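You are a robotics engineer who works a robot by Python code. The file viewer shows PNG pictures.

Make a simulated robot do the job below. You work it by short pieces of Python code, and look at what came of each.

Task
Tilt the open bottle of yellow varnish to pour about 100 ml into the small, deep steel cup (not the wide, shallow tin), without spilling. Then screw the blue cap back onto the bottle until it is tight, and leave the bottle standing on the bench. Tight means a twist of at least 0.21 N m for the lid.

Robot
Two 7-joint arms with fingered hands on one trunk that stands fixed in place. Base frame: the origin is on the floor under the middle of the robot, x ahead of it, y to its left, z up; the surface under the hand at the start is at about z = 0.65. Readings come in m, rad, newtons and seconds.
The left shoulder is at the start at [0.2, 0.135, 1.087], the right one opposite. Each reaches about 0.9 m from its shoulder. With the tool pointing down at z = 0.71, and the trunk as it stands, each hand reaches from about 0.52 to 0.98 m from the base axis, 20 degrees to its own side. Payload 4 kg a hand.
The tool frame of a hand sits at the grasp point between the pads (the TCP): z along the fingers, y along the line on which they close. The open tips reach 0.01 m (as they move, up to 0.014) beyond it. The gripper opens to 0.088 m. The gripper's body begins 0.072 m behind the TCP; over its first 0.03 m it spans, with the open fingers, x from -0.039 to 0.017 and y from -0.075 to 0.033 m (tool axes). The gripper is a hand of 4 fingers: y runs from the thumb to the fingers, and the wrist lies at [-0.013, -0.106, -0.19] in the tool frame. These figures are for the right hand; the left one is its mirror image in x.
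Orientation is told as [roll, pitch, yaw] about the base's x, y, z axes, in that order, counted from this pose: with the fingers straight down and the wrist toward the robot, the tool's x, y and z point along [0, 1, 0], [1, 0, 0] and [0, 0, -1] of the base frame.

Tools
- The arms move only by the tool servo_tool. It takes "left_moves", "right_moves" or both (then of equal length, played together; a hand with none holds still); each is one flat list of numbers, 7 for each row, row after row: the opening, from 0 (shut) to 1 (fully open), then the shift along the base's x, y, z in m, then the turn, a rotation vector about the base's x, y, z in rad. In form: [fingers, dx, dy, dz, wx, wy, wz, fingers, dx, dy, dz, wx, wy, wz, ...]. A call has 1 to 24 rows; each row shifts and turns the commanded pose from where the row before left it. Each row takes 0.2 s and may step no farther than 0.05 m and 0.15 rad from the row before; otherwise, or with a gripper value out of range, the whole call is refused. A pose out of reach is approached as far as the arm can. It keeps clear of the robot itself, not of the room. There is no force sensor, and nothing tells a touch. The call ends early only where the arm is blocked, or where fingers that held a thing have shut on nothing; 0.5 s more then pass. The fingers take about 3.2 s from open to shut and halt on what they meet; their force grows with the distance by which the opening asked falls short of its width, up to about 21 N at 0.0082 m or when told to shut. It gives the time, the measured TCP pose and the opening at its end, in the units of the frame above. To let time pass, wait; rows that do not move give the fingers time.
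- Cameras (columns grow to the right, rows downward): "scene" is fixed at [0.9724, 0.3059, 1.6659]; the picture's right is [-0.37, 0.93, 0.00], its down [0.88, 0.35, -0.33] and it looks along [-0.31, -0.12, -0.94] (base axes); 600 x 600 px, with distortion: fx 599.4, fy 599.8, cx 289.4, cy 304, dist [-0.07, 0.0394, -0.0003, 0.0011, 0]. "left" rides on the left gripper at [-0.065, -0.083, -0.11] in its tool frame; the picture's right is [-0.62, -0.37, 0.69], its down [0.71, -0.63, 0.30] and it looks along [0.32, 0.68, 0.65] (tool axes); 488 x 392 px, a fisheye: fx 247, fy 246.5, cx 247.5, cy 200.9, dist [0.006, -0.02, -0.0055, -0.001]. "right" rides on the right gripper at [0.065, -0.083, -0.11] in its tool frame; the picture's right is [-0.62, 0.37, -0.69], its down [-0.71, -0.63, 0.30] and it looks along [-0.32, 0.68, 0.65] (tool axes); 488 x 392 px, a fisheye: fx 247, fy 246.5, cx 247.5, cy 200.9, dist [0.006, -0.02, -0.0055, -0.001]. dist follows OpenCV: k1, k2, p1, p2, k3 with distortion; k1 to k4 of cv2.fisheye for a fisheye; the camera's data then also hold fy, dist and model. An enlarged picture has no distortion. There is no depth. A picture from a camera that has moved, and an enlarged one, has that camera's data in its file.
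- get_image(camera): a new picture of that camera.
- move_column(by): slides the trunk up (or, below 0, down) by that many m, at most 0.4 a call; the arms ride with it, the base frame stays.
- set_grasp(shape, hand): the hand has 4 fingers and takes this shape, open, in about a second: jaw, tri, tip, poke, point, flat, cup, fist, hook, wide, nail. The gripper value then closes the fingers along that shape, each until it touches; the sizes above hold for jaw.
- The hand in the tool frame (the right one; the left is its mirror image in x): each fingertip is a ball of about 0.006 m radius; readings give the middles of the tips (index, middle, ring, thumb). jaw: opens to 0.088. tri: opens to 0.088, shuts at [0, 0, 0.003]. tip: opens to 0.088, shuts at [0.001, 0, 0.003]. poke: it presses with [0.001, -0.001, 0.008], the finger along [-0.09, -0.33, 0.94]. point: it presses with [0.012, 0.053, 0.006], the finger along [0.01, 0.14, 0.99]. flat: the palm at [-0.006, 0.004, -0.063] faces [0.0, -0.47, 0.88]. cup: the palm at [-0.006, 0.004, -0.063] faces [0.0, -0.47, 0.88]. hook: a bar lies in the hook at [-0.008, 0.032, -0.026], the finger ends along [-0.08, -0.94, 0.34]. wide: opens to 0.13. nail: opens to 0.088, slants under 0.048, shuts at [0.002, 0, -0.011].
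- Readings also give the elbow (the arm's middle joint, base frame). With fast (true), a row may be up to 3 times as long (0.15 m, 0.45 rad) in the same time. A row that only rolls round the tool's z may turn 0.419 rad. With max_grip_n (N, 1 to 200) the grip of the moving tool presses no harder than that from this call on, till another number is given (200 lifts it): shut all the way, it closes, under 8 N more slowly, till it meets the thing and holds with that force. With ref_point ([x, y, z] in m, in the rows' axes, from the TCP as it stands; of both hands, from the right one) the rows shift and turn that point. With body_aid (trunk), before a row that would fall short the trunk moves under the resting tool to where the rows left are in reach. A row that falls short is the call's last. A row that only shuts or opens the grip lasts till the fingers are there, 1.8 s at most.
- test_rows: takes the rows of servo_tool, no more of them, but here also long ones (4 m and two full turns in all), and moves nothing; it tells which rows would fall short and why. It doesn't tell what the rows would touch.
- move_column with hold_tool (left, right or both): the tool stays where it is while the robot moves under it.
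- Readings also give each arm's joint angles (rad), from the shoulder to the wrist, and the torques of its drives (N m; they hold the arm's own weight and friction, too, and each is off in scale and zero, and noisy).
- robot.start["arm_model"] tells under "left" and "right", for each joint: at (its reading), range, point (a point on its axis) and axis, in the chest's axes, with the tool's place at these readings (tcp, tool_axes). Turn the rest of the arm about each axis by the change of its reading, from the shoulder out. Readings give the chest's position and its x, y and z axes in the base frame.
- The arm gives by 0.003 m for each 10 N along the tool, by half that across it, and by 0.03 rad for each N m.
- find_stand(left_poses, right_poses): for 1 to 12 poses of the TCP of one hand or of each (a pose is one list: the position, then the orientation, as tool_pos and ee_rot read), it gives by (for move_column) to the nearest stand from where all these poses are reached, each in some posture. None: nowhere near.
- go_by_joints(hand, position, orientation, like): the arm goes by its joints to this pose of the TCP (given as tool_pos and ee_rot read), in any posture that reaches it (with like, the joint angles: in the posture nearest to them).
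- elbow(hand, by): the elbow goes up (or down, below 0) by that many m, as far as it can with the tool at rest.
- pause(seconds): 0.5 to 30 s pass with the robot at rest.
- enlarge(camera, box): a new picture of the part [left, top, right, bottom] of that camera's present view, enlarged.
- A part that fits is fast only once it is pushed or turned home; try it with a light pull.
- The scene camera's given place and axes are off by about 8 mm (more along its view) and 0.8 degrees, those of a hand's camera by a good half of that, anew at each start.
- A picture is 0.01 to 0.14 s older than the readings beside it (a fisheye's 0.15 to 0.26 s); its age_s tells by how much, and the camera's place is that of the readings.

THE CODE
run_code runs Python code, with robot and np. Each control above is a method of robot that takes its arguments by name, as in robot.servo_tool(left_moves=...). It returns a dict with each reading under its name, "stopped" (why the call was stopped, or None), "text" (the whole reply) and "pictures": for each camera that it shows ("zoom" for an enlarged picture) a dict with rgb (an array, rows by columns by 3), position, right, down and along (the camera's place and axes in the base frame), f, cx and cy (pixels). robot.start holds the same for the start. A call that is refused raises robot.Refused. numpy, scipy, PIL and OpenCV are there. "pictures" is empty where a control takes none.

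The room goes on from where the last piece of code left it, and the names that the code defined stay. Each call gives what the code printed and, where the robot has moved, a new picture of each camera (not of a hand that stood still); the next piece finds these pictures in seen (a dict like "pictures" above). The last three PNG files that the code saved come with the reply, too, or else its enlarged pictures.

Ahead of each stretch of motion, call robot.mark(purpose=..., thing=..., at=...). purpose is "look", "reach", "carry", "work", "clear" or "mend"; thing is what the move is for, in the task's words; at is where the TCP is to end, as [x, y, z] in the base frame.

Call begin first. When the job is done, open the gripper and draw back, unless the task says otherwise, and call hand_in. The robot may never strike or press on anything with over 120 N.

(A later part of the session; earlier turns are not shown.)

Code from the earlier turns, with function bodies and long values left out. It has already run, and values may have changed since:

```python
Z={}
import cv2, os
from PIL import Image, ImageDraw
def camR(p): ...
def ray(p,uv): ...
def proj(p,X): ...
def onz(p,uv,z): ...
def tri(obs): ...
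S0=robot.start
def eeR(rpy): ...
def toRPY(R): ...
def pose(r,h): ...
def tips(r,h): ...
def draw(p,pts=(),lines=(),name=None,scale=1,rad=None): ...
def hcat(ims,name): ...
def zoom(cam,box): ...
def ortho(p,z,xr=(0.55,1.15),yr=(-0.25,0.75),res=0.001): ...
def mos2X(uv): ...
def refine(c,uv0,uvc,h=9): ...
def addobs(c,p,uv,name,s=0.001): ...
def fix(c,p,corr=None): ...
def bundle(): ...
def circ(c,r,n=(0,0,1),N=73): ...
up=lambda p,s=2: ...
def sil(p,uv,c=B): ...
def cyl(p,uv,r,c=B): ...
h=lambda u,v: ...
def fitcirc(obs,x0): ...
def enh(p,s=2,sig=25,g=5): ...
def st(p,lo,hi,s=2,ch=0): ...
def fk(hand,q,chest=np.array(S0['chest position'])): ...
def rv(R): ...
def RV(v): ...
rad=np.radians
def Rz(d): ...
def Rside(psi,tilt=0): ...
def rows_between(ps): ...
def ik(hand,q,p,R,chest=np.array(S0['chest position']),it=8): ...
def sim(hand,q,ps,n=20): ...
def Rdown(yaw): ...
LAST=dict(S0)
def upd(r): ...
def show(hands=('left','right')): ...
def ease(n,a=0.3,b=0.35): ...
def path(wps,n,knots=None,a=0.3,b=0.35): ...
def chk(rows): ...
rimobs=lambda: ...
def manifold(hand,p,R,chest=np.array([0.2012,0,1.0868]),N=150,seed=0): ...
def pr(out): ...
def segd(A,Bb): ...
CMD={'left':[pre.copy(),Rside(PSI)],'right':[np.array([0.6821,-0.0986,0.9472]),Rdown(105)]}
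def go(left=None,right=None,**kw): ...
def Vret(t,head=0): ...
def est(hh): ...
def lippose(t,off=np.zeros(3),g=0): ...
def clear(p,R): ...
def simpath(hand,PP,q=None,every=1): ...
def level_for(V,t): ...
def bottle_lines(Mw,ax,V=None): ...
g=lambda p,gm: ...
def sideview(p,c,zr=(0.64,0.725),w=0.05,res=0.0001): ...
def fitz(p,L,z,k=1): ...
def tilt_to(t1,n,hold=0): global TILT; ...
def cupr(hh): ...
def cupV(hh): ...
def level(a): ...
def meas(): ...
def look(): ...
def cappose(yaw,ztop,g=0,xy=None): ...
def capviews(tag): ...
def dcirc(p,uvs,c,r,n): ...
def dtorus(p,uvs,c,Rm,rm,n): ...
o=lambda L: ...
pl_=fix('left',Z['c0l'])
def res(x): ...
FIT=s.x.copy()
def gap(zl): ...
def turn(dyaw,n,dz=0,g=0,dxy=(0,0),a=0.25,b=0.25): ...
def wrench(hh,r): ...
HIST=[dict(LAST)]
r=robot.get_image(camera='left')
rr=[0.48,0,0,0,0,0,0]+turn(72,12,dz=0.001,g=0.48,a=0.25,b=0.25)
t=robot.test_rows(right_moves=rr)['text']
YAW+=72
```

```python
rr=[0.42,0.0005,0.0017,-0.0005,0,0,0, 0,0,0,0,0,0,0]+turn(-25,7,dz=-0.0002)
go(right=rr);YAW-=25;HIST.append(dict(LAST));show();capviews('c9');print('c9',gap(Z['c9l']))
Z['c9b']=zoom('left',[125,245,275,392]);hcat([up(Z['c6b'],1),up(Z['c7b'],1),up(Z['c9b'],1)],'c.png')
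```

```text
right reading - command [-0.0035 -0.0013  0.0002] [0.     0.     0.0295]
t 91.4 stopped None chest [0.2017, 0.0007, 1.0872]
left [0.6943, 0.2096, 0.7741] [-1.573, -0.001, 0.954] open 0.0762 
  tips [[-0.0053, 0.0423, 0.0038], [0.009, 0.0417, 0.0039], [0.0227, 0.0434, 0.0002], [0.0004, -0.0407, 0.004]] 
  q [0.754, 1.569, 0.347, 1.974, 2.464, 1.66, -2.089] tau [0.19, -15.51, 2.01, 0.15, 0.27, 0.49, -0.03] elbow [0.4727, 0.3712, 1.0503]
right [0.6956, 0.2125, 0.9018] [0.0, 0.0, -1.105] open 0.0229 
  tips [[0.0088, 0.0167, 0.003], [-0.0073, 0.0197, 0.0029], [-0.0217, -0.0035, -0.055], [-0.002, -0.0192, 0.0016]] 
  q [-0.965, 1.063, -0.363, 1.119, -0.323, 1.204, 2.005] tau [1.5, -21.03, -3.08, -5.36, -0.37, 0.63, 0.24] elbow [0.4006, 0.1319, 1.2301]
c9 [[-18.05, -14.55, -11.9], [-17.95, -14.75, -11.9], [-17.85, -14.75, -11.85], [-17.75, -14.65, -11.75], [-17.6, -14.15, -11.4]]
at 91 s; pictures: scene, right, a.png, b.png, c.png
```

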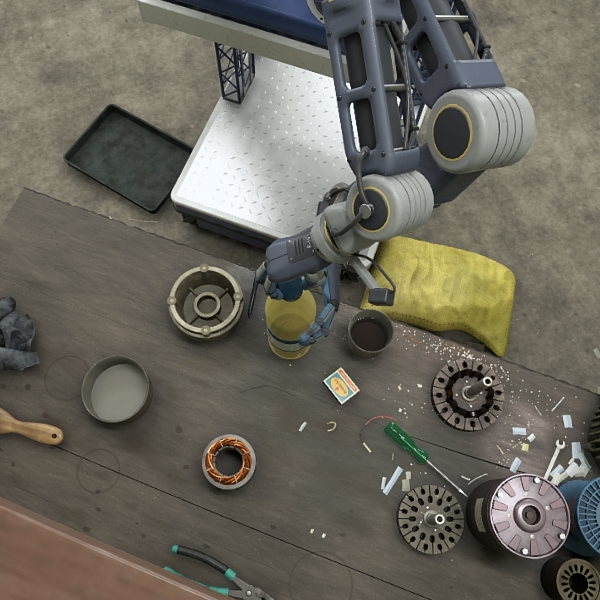

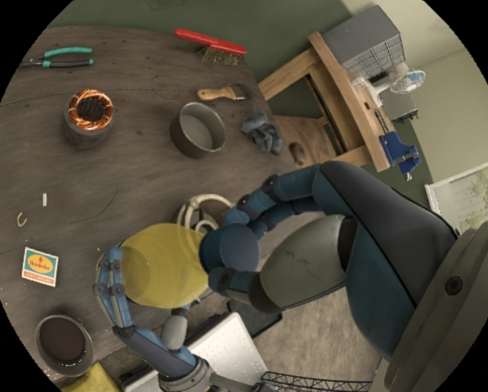

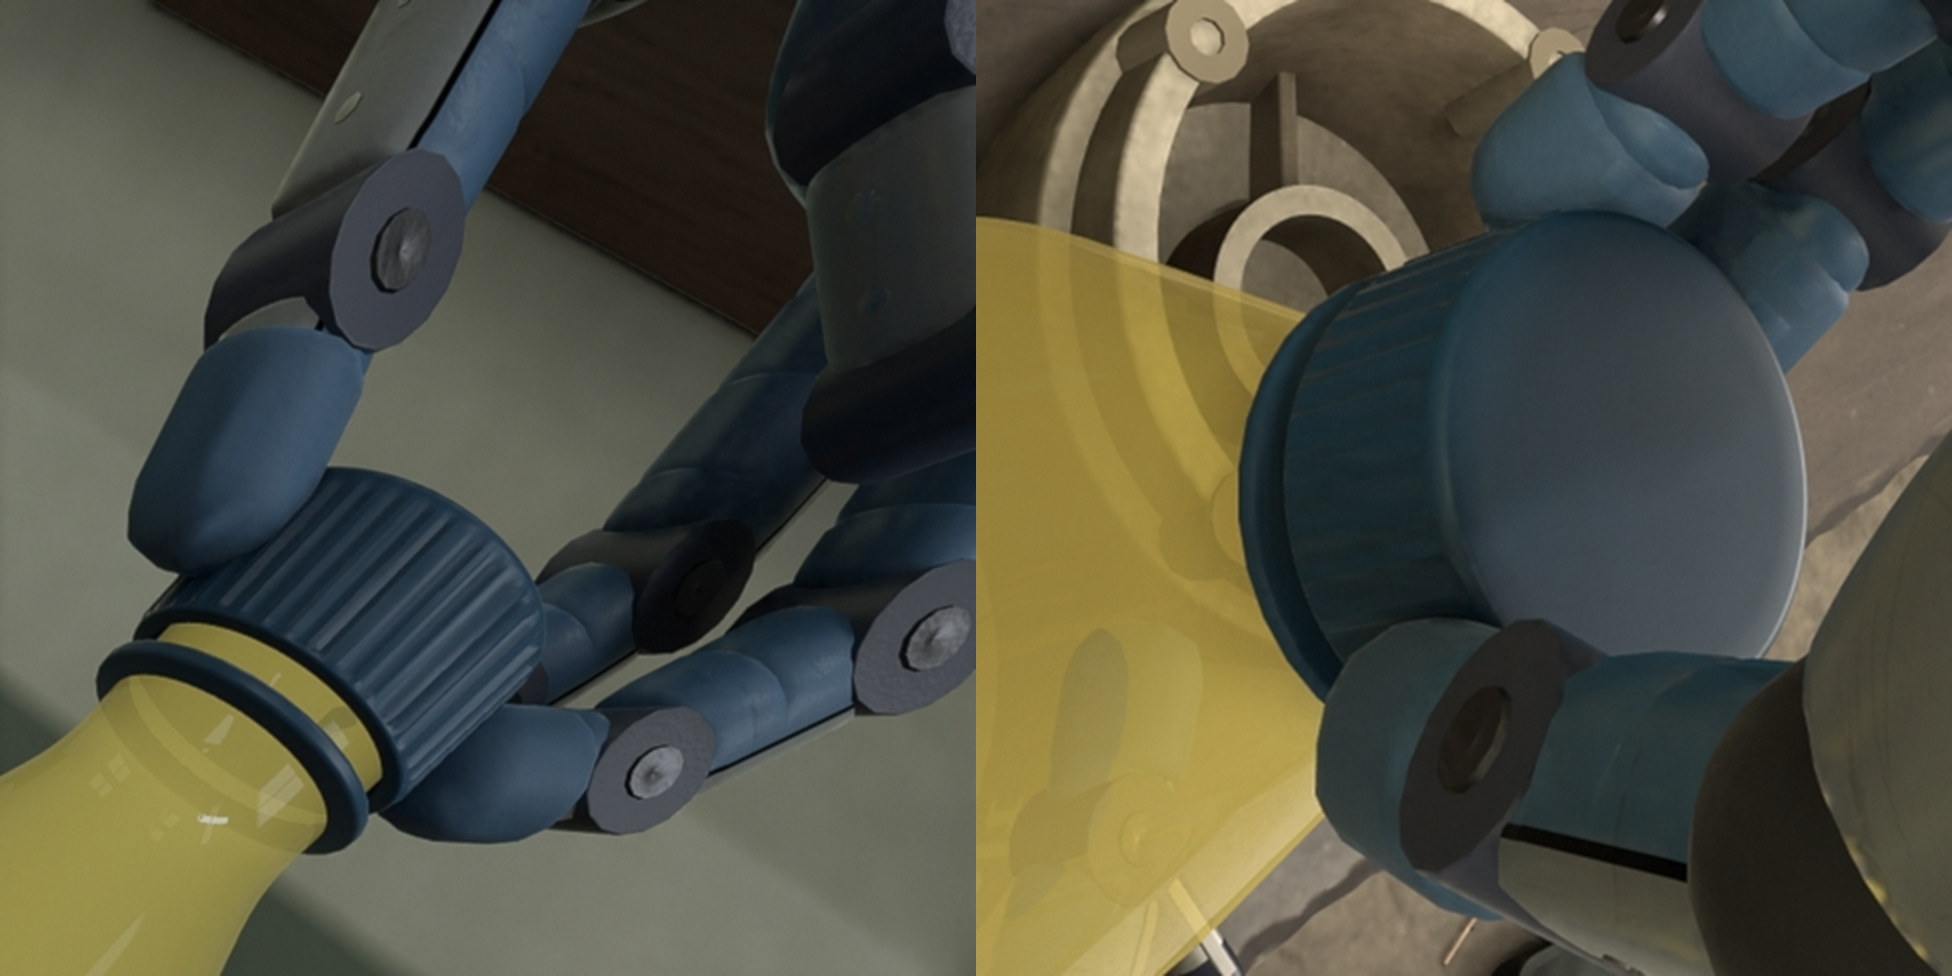

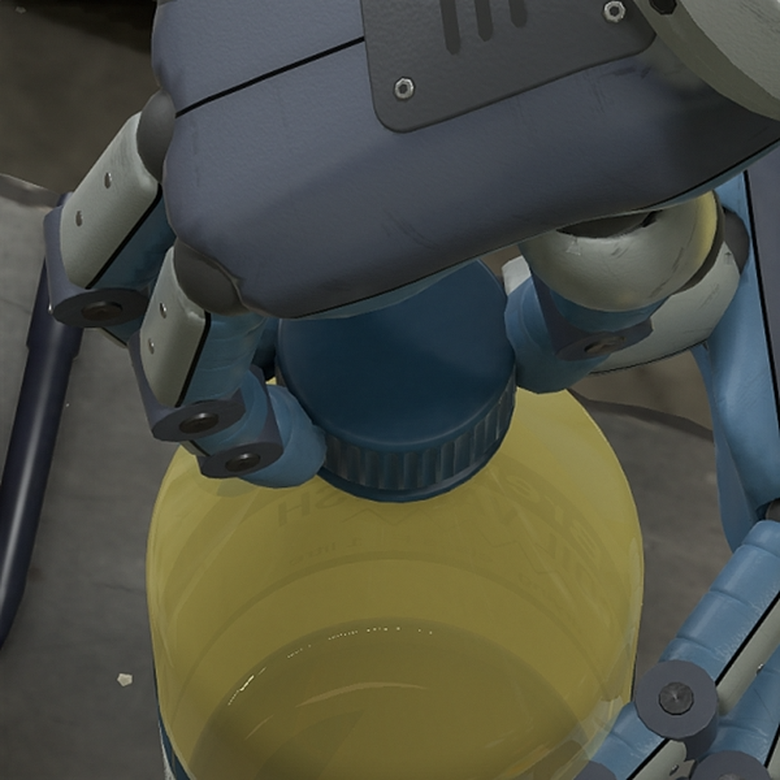

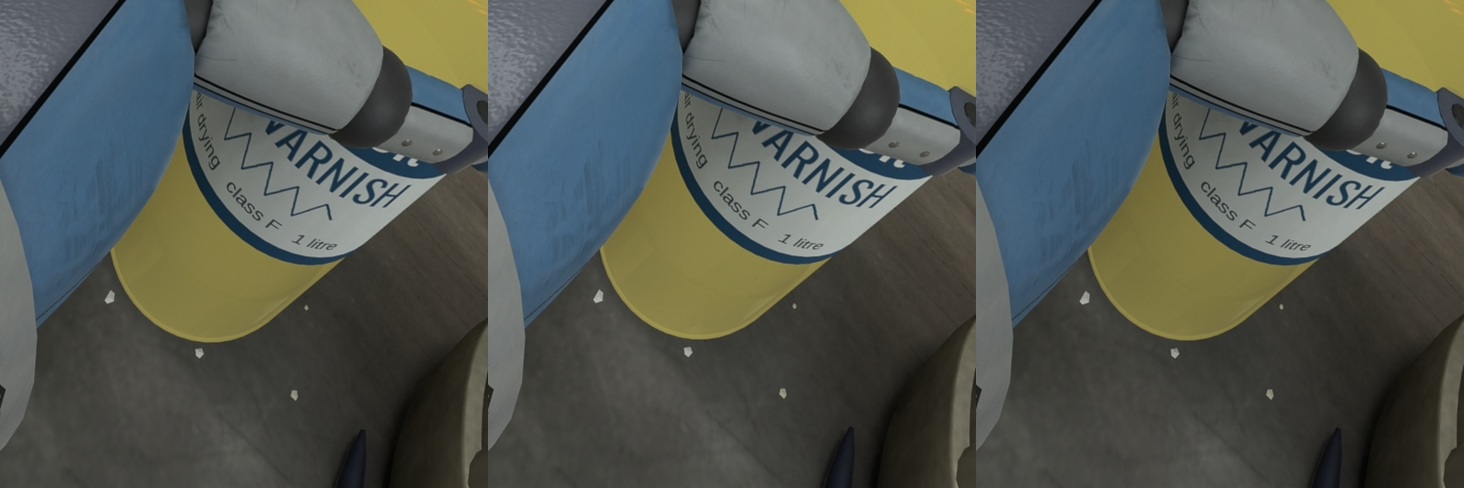

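```python
def ringpos(zl):
    a=np.asarray(zl['rgb']).astype(float);G=cv2.GaussianBlur(a[...,0],(0,0),0.6);return G
def unwrap(zl,c,r=0.017):
    p=pl_;a0=np.arctan2(*(p['position'][:2]-c[:2])[::-1]);az=a0+rad(np.arange(-60,60,0.125));zs=np.arange(0.004,-0.021,-0.0001)
    X=np.array([[c[0]+r*np.cos(az),c[1]+r*np.sin(az),np.full(len(az),c[2]+z)] for z in zs]).transpose(0,2,1)
    cc=(X-p['position'])@camR(p).T;uv=(cc[...,:2]/cc[...,2:]*p['f']+[p['cx'],p['cy']]).astype(np.float32)
    return np.clip(cv2.remap(np.asarray(zl['rgb']).astype(np.uint8),uv[...,0],uv[...,1],cv2.INTER_CUBIC)*1.7,0,255).astype(np.uint8)
ref=ringpos(Z['c0l']);ims=[]
for k in['c3l','c5l','c6l','c7l','c8l','c9l']:
    G=ringpos(Z[k]);m=np.zeros(G.shape,np.uint8);cv2.fillPoly(m,[np.array([(30,330),(75,325),(165,385),(165,440),(120,470),(10,400)])],1)
    W=np.eye(2,3,dtype=np.float32);_,W=cv2.findTransformECC(ref.astype(np.float32),G.astype(np.float32),W,cv2.MOTION_TRANSLATION,(3,100,1e-5),m,5)
    c0=FIT[:3]-[0,0,0.0169];uv=proj(pl_,c0)+W[:,2];c=onz(pl_,uv,c0[2])+[0,0,0.0169];print(k,W[:,2],c-FIT[:3]);ims.append(unwrap(Z[k],c))
Image.fromarray(np.vstack(ims)).save('a.png')
# wrench on the left hand, loaded minus free
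J=wrench('left',LAST);d=np.array(HIST[-1]['left_joint torques'])-np.array(HIST[-2]['left_joint torques']);sg=np.array([.3,.4,.3,.35,.1,.1,.05])
A=np.vstack([J.T/sg[:,None],np.diag([1/3,1/3,1/3,1/.3,1/.3,1/2])]);w=np.linalg.lstsq(A,np.r_[d/sg,np.zeros(6)],rcond=None)[0];print(w,np.sqrt(np.diag(np.linalg.inv(A.T@A))))
```

```text
c3l [-0.7433  0.7521] [0.0006 0.     0.    ]
c5l [-1.1218  1.1441] [0.0009 0.     0.    ]
c6l [-0.33    0.3223] [0.0002 0.     0.    ]
c7l [3.5743 1.1996] [-0.0006 -0.0008  0.    ]
c8l [-3.0893 -1.0579] [0.0005 0.0007 0.    ]
c9l [3.2679 2.1201] [-0.0001 -0.0009  0.    ]
[ 0.5014  0.1187 -2.1773 -0.0534 -0.1753  0.4098] [0.8953 0.7016 0.9446 0.054  0.2122 0.1997]
at 91 s; pictures: a.png
```

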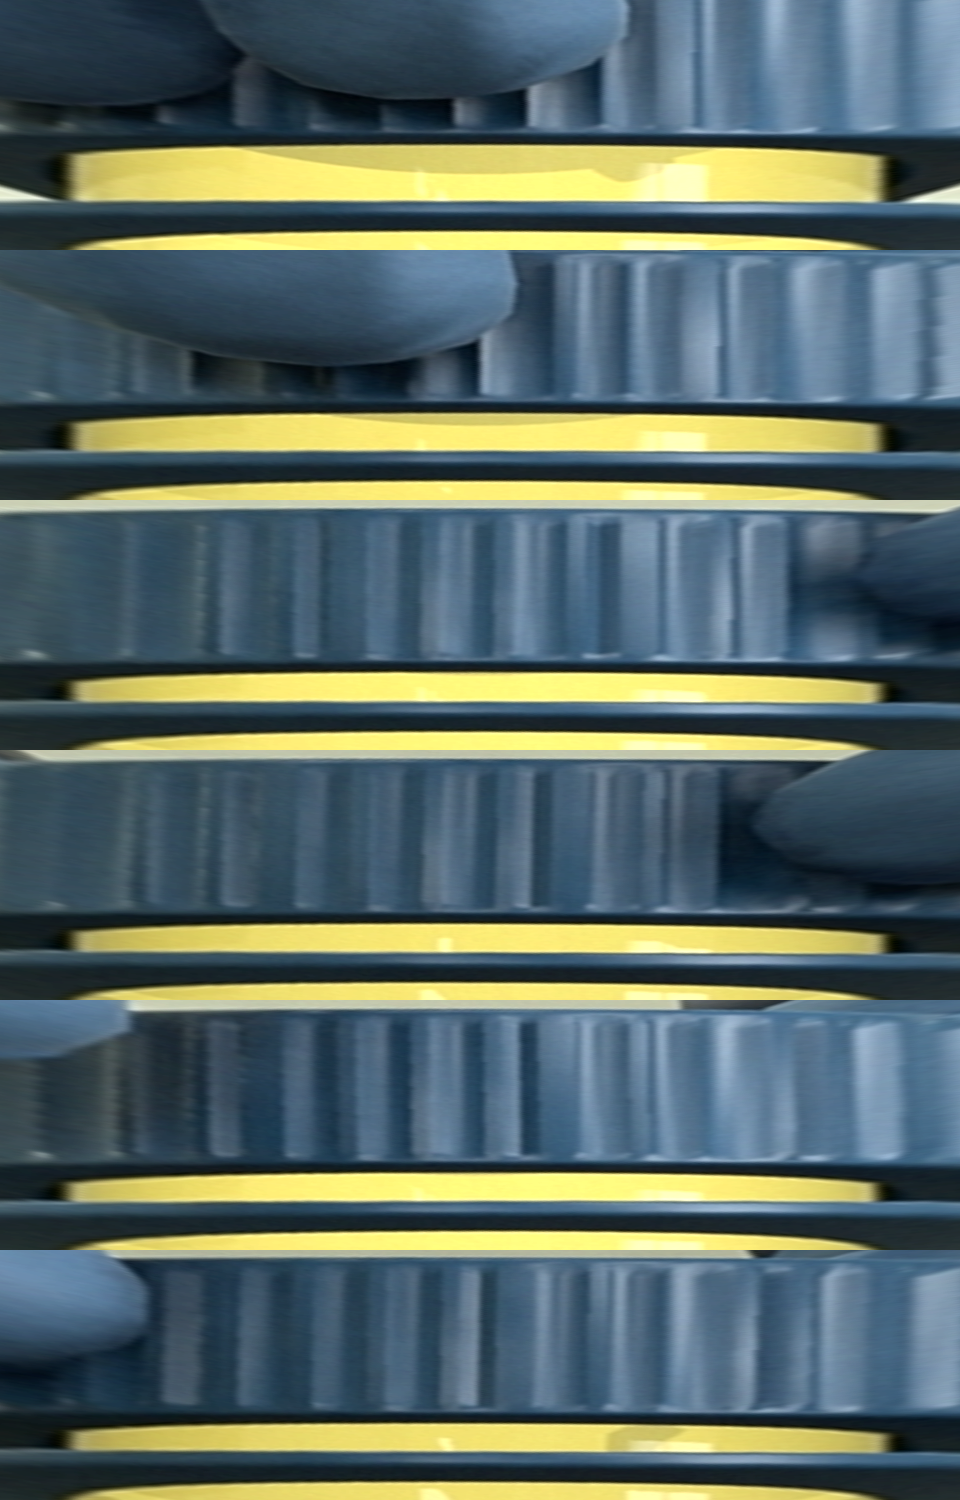

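```python
p,R=pose(LAST,'right');endR=np.array([0.63,-0.02,1.02])
robot.mark(purpose='clear',thing='blue cap',at=[float(x) for x in endR])
PP=path([(p,R,0.55),(p+[0,-0.004,0.04],Rz(3)@R,0.8),(endR,Rdown(-25),1)],12)
rr=[0.55,0,0,0,0,0,0]+rows_between(PP);t=robot.test_rows(right_moves=rr)['text'];print(chk(rr),t[:200]);simpath('right',PP,every=3)
if t.startswith('every'):
    go(right=rr)
    endL=np.array([0.57,0.29,0.88])
    robot.mark(purpose='clear',thing='bottle of varnish',at=[float(x) for x in endL])
    go(left=[1,0,0,0,0,0,0]);show()
    Z['s9']=zoom('scene',[230,255,350,375]);up(Z['s9'],1.6).save('a.png')
    Z['l9n']=zoom('left',[355,55,440,140]);Z['l9b']=zoom('left',[125,245,275,392])
    hcat([up(Z[k],1) for k in('l3n','l9n','l3b','l9b')],'b.png')
```

```text
(13, np.float64(0.0411), np.float64(0.088)) every row is in reach
right fingertips at the last pose, as now bent (base frame): [[0.649, -0.021, 1.018], [0.645, -0.036, 1.018], [0.618, -0.038, 1.076], [0.613, -0.014, 1.019]]
0 [-0.96  1.08 -0.36  1.1  -0.32  1.21  2.  ] e0.0000 [0.696 0.212 0.902] el [0.4  0.13 1.23]
3 [-0.97  0.97 -0.37  1.17 -0.36  1.2   1.92] e0.0000 [0.695 0.206 0.949] el [0.39 0.12 1.26]
6 [-0.98  0.73 -0.39  1.51 -0.48  0.96  1.79] e0.0000 [0.682 0.155 0.992] el [0.36 0.08 1.33]
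9 [-0.96  0.43 -0.47  1.96 -0.71  0.61  1.67] e0.0000 [0.652 0.052 1.017] el [0.32 0.   1.4 ]
12 [-0.92  0.29 -0.57  2.18 -0.89  0.41  1.62] e0.0000 [ 0.63 -0.02  1.02] el [ 0.3  -0.04  1.42]
right reading - command [-0.0029 -0.0029  0.0023] [0.0018 0.0058 0.0108]
left reading - command [-0.0004  0.0011  0.001 ] [-0.002   0.0024  0.0061]
t 97.2 stopped None chest [0.2016, 0.0004, 1.0872]
left [0.6944, 0.2098, 0.7737] [-1.57, 0.003, 0.966] open 0.0855 
  tips [[-0.0047, 0.0486, 0.0018], [0.0098, 0.0498, 0.0034], [0.0235, 0.0502, 0.0008], [-0.0006, -0.051, 0.0013]] 
  q [0.754, 1.573, 0.353, 1.976, 2.475, 1.662, -2.094] tau [-0.06, -16.41, 2.83, 0.71, -0.43, 0.69, -0.01] elbow [0.4727, 0.3712, 1.0503]
right [0.6306, -0.0216, 1.0223] [-0.001, 0.006, -0.455] open 0.0837 
  tips [[0.0075, 0.0486, 0.0027], [-0.0082, 0.0507, 0.0036], [-0.0209, -0.0058, -0.047], [-0.0001, -0.0492, 0.0009]] 
  q [-0.923, 0.278, -0.569, 2.178, -0.873, 0.428, 1.614] tau [1.03, -8.96, -1.38, -5.52, -0.12, 0.02, 0.02] elbow [0.2946, -0.0454, 1.4255]
at 97 s; pictures: scene, right, left, a.png, b.png
```

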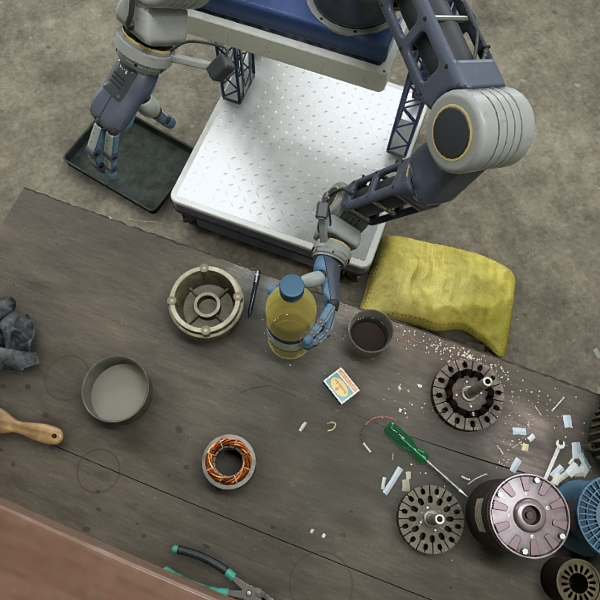

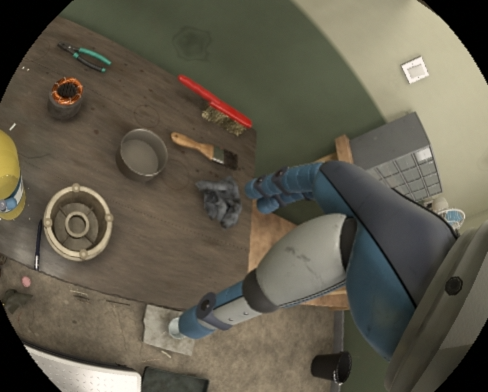

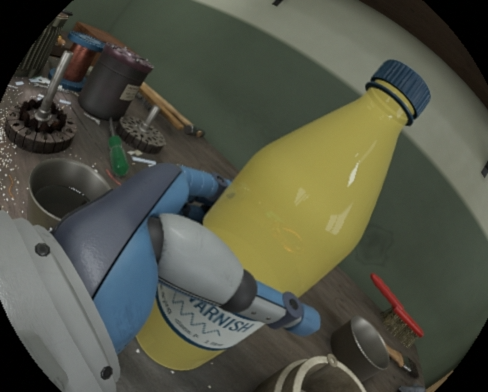

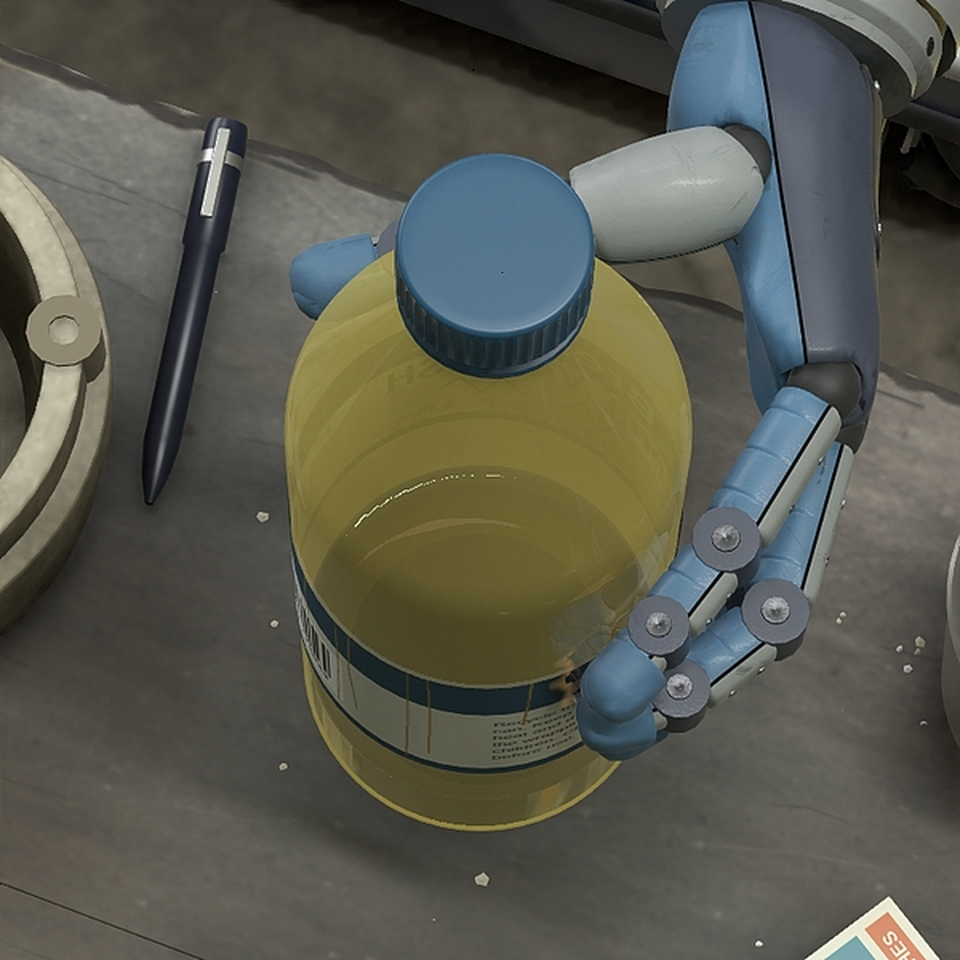

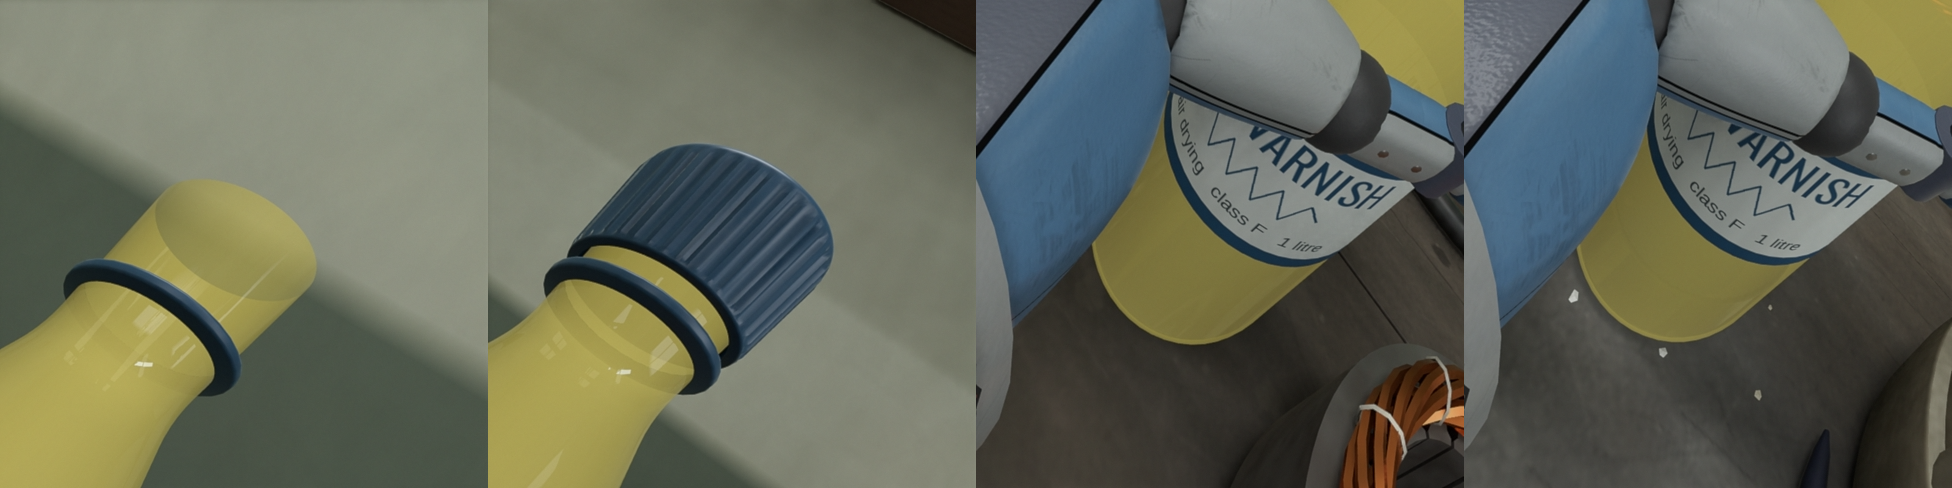

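```python
p,_=est('left');R=CMD['left'][1]
PP=path([(p,R,1),(p-0.06*R[:,2]+0.002*R[:,1]+[0,0,0.045],R,1),(endL,R,1)],10,a=0.5,b=0.35)
lr=rows_between(PP);t=robot.test_rows(left_moves=lr)['text'];print(chk(lr),t[:200]);simpath('left',PP,every=2)
print([(R.T@(q[0]-p)).round(4).tolist() for q in PP[:6]])
if t.startswith('every'):
    go(left=lr);show(['left'])
    a,hh=meas();Z['s10']=zoom('scene',[230,245,420,435]);hcat([up(Z['s10'],1.5),up(a,1.5)],'a.png')
    fin=robot.get_image(camera='scene')['pictures']['scene'];hcat([up(S0['pictures']['scene'],1.5),up(fin,1.5)],'b.png')
```

```text
(10, np.float64(0.0264), np.float64(0.0)) every row is in reach
left fingertips at the last pose, as now bent (base frame): [[0.6, 0.329, 0.884], [0.601, 0.329, 0.869], [0.6, 0.33, 0.855], [0.542, 0.247, 0.879]]
code25:30: RuntimeWarning: invalid value encountered in arccos
  if i%every==0 or i==len(PP)-1: print(i,q.round(2),'e%.4f'%e,p.round(3),'el',A[3].round(2),*( ('tilt %.0f'%deg(np.arccos(-R[2,0])),clear(p,R)) if hand=='left' else ()))
0 [ 0.75  1.58  0.35  1.96  2.47  1.65 -2.09] e0.0000 [0.695 0.21  0.773] el [0.47 0.37 1.05] tilt nan ('table', 0.001)
2 [ 0.78  1.55  0.33  2.01  2.45  1.67 -2.09] e0.0000 [0.685 0.218 0.783] el [0.47 0.38 1.06] tilt nan ('table', 0.011)
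4 [ 0.83  1.47  0.29  2.12  2.4   1.7  -2.08] e0.0000 [0.658 0.238 0.808] el [0.45 0.39 1.09] tilt nan ('cup', 0.022)
6 [ 0.9   1.38  0.23  2.24  2.33  1.74 -2.07] e0.0000 [0.623 0.261 0.839] el [0.43 0.41 1.12] tilt nan ('cup', 0.009)
8 [ 0.97  1.29  0.15  2.34  2.24  1.77 -2.05] e0.0000 [0.587 0.282 0.867] el [0.41 0.43 1.15] tilt nan ('cup', 0.036)
10 [ 1.    1.26  0.12  2.39  2.19  1.78 -2.04] e0.0000 [0.57 0.29 0.88] el [0.39 0.43 1.16] tilt nan ('cup', 0.051)
[[0.0, 0.0, 0.0], [-0.0025, 0.0003, -0.0033], [-0.0098, 0.001, -0.0128], [-0.0211, 0.0018, -0.0277], [-0.0351, 0.0022, -0.0465], [-0.0505, 0.0018, -0.0675]]
left reading - command [0.     0.     0.0002] [-0.0009  0.004   0.0041]
t 99.6 stopped None chest [0.2011, -0.0002, 1.0853]
left [0.5699, 0.2888, 0.8799] [-1.568, 0.003, 0.964] open 0.0856 
  tips [[-0.0047, 0.0486, 0.0018], [0.0098, 0.0498, 0.0034], [0.0235, 0.0502, 0.0008], [-0.0006, -0.051, 0.0013]] 
  q [1.059, 1.26, 0.171, 2.4, 2.173, 1.735, -2.084] tau [-0.03, -14.99, 1.49, 1.47, -0.51, 0.77, -0.01] elbow [0.3824, 0.4454, 1.1601]
t None tilt 82 h 0.0333 V 107.4
at 100 s; pictures: scene, left, a.png, b.png
```

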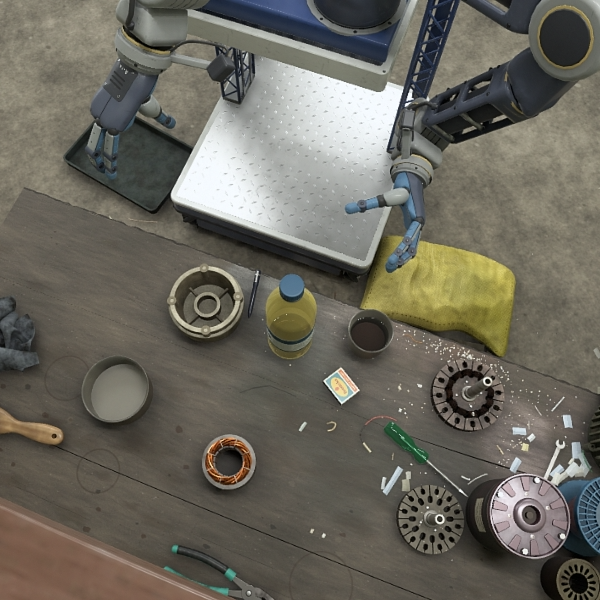

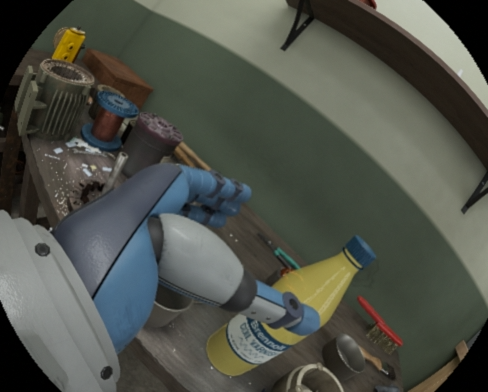

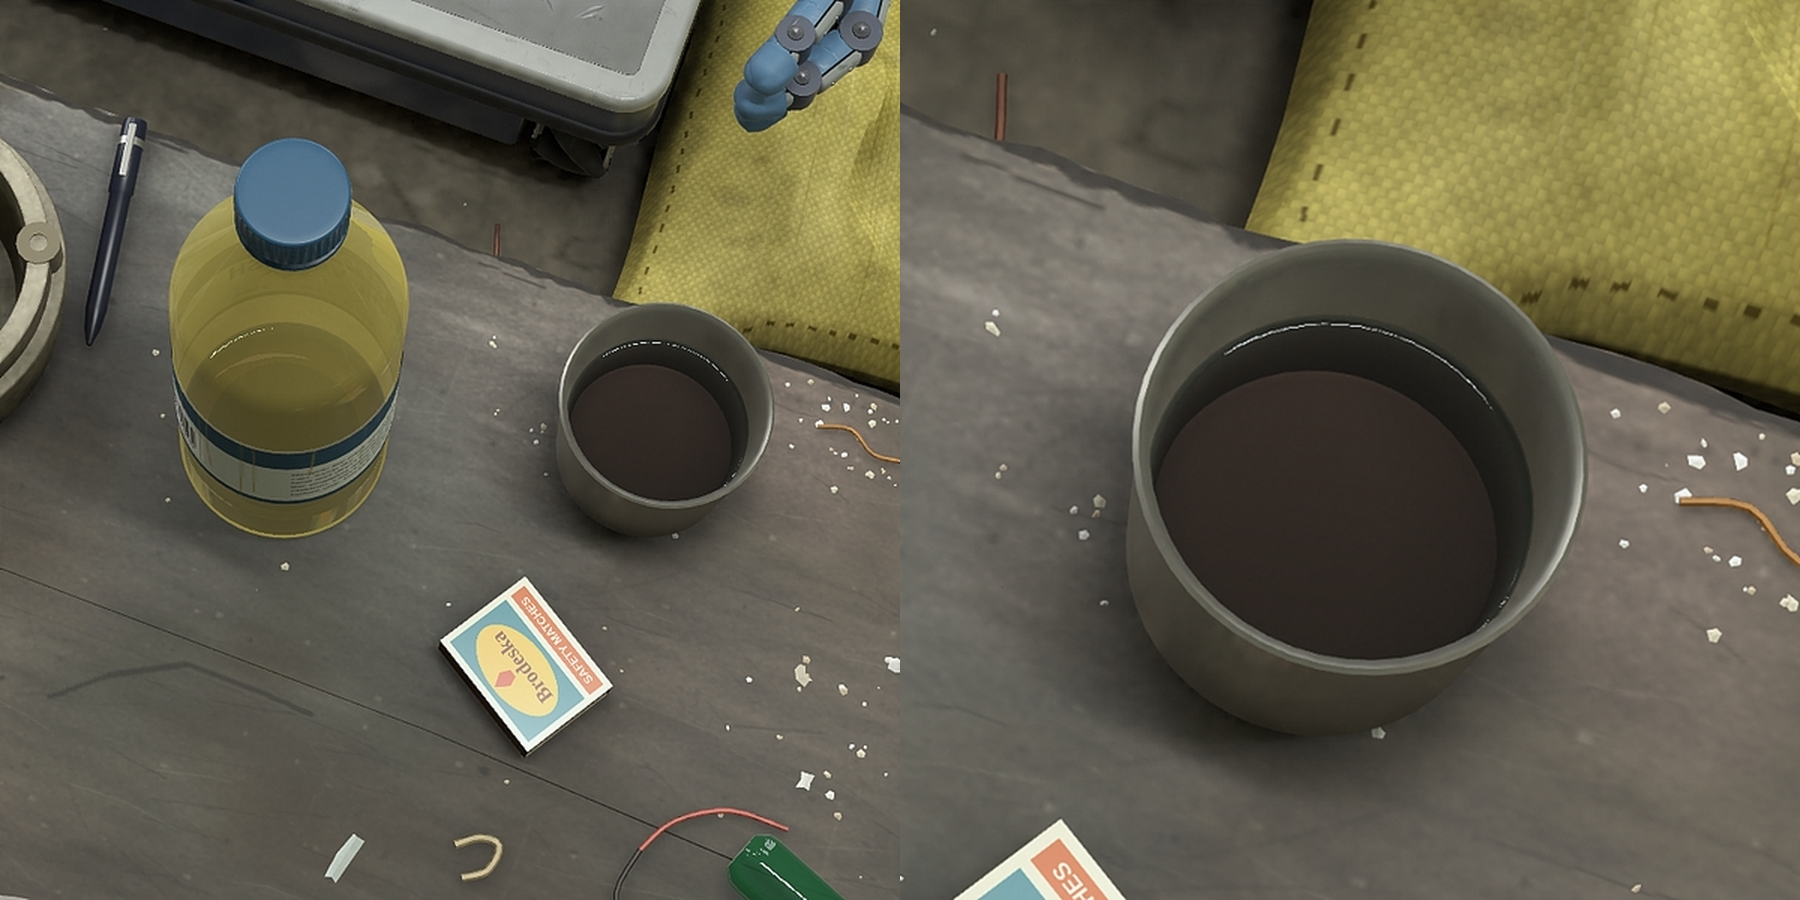

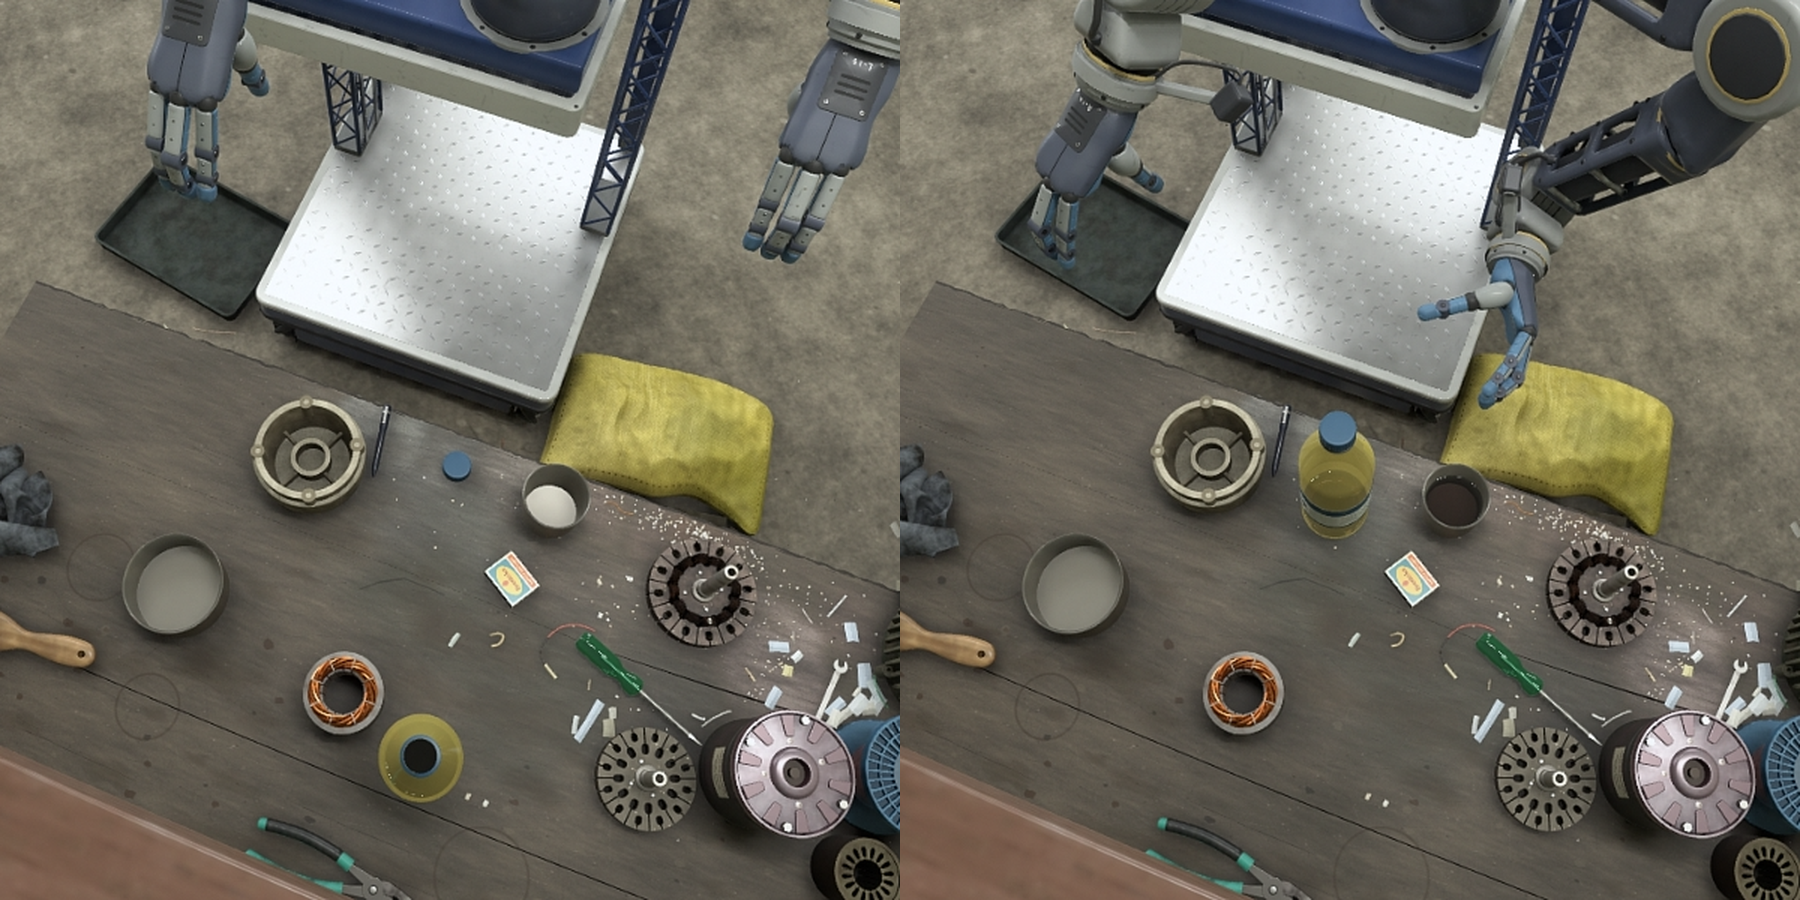

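Request:
hand_in()

```text
Handed in.
```

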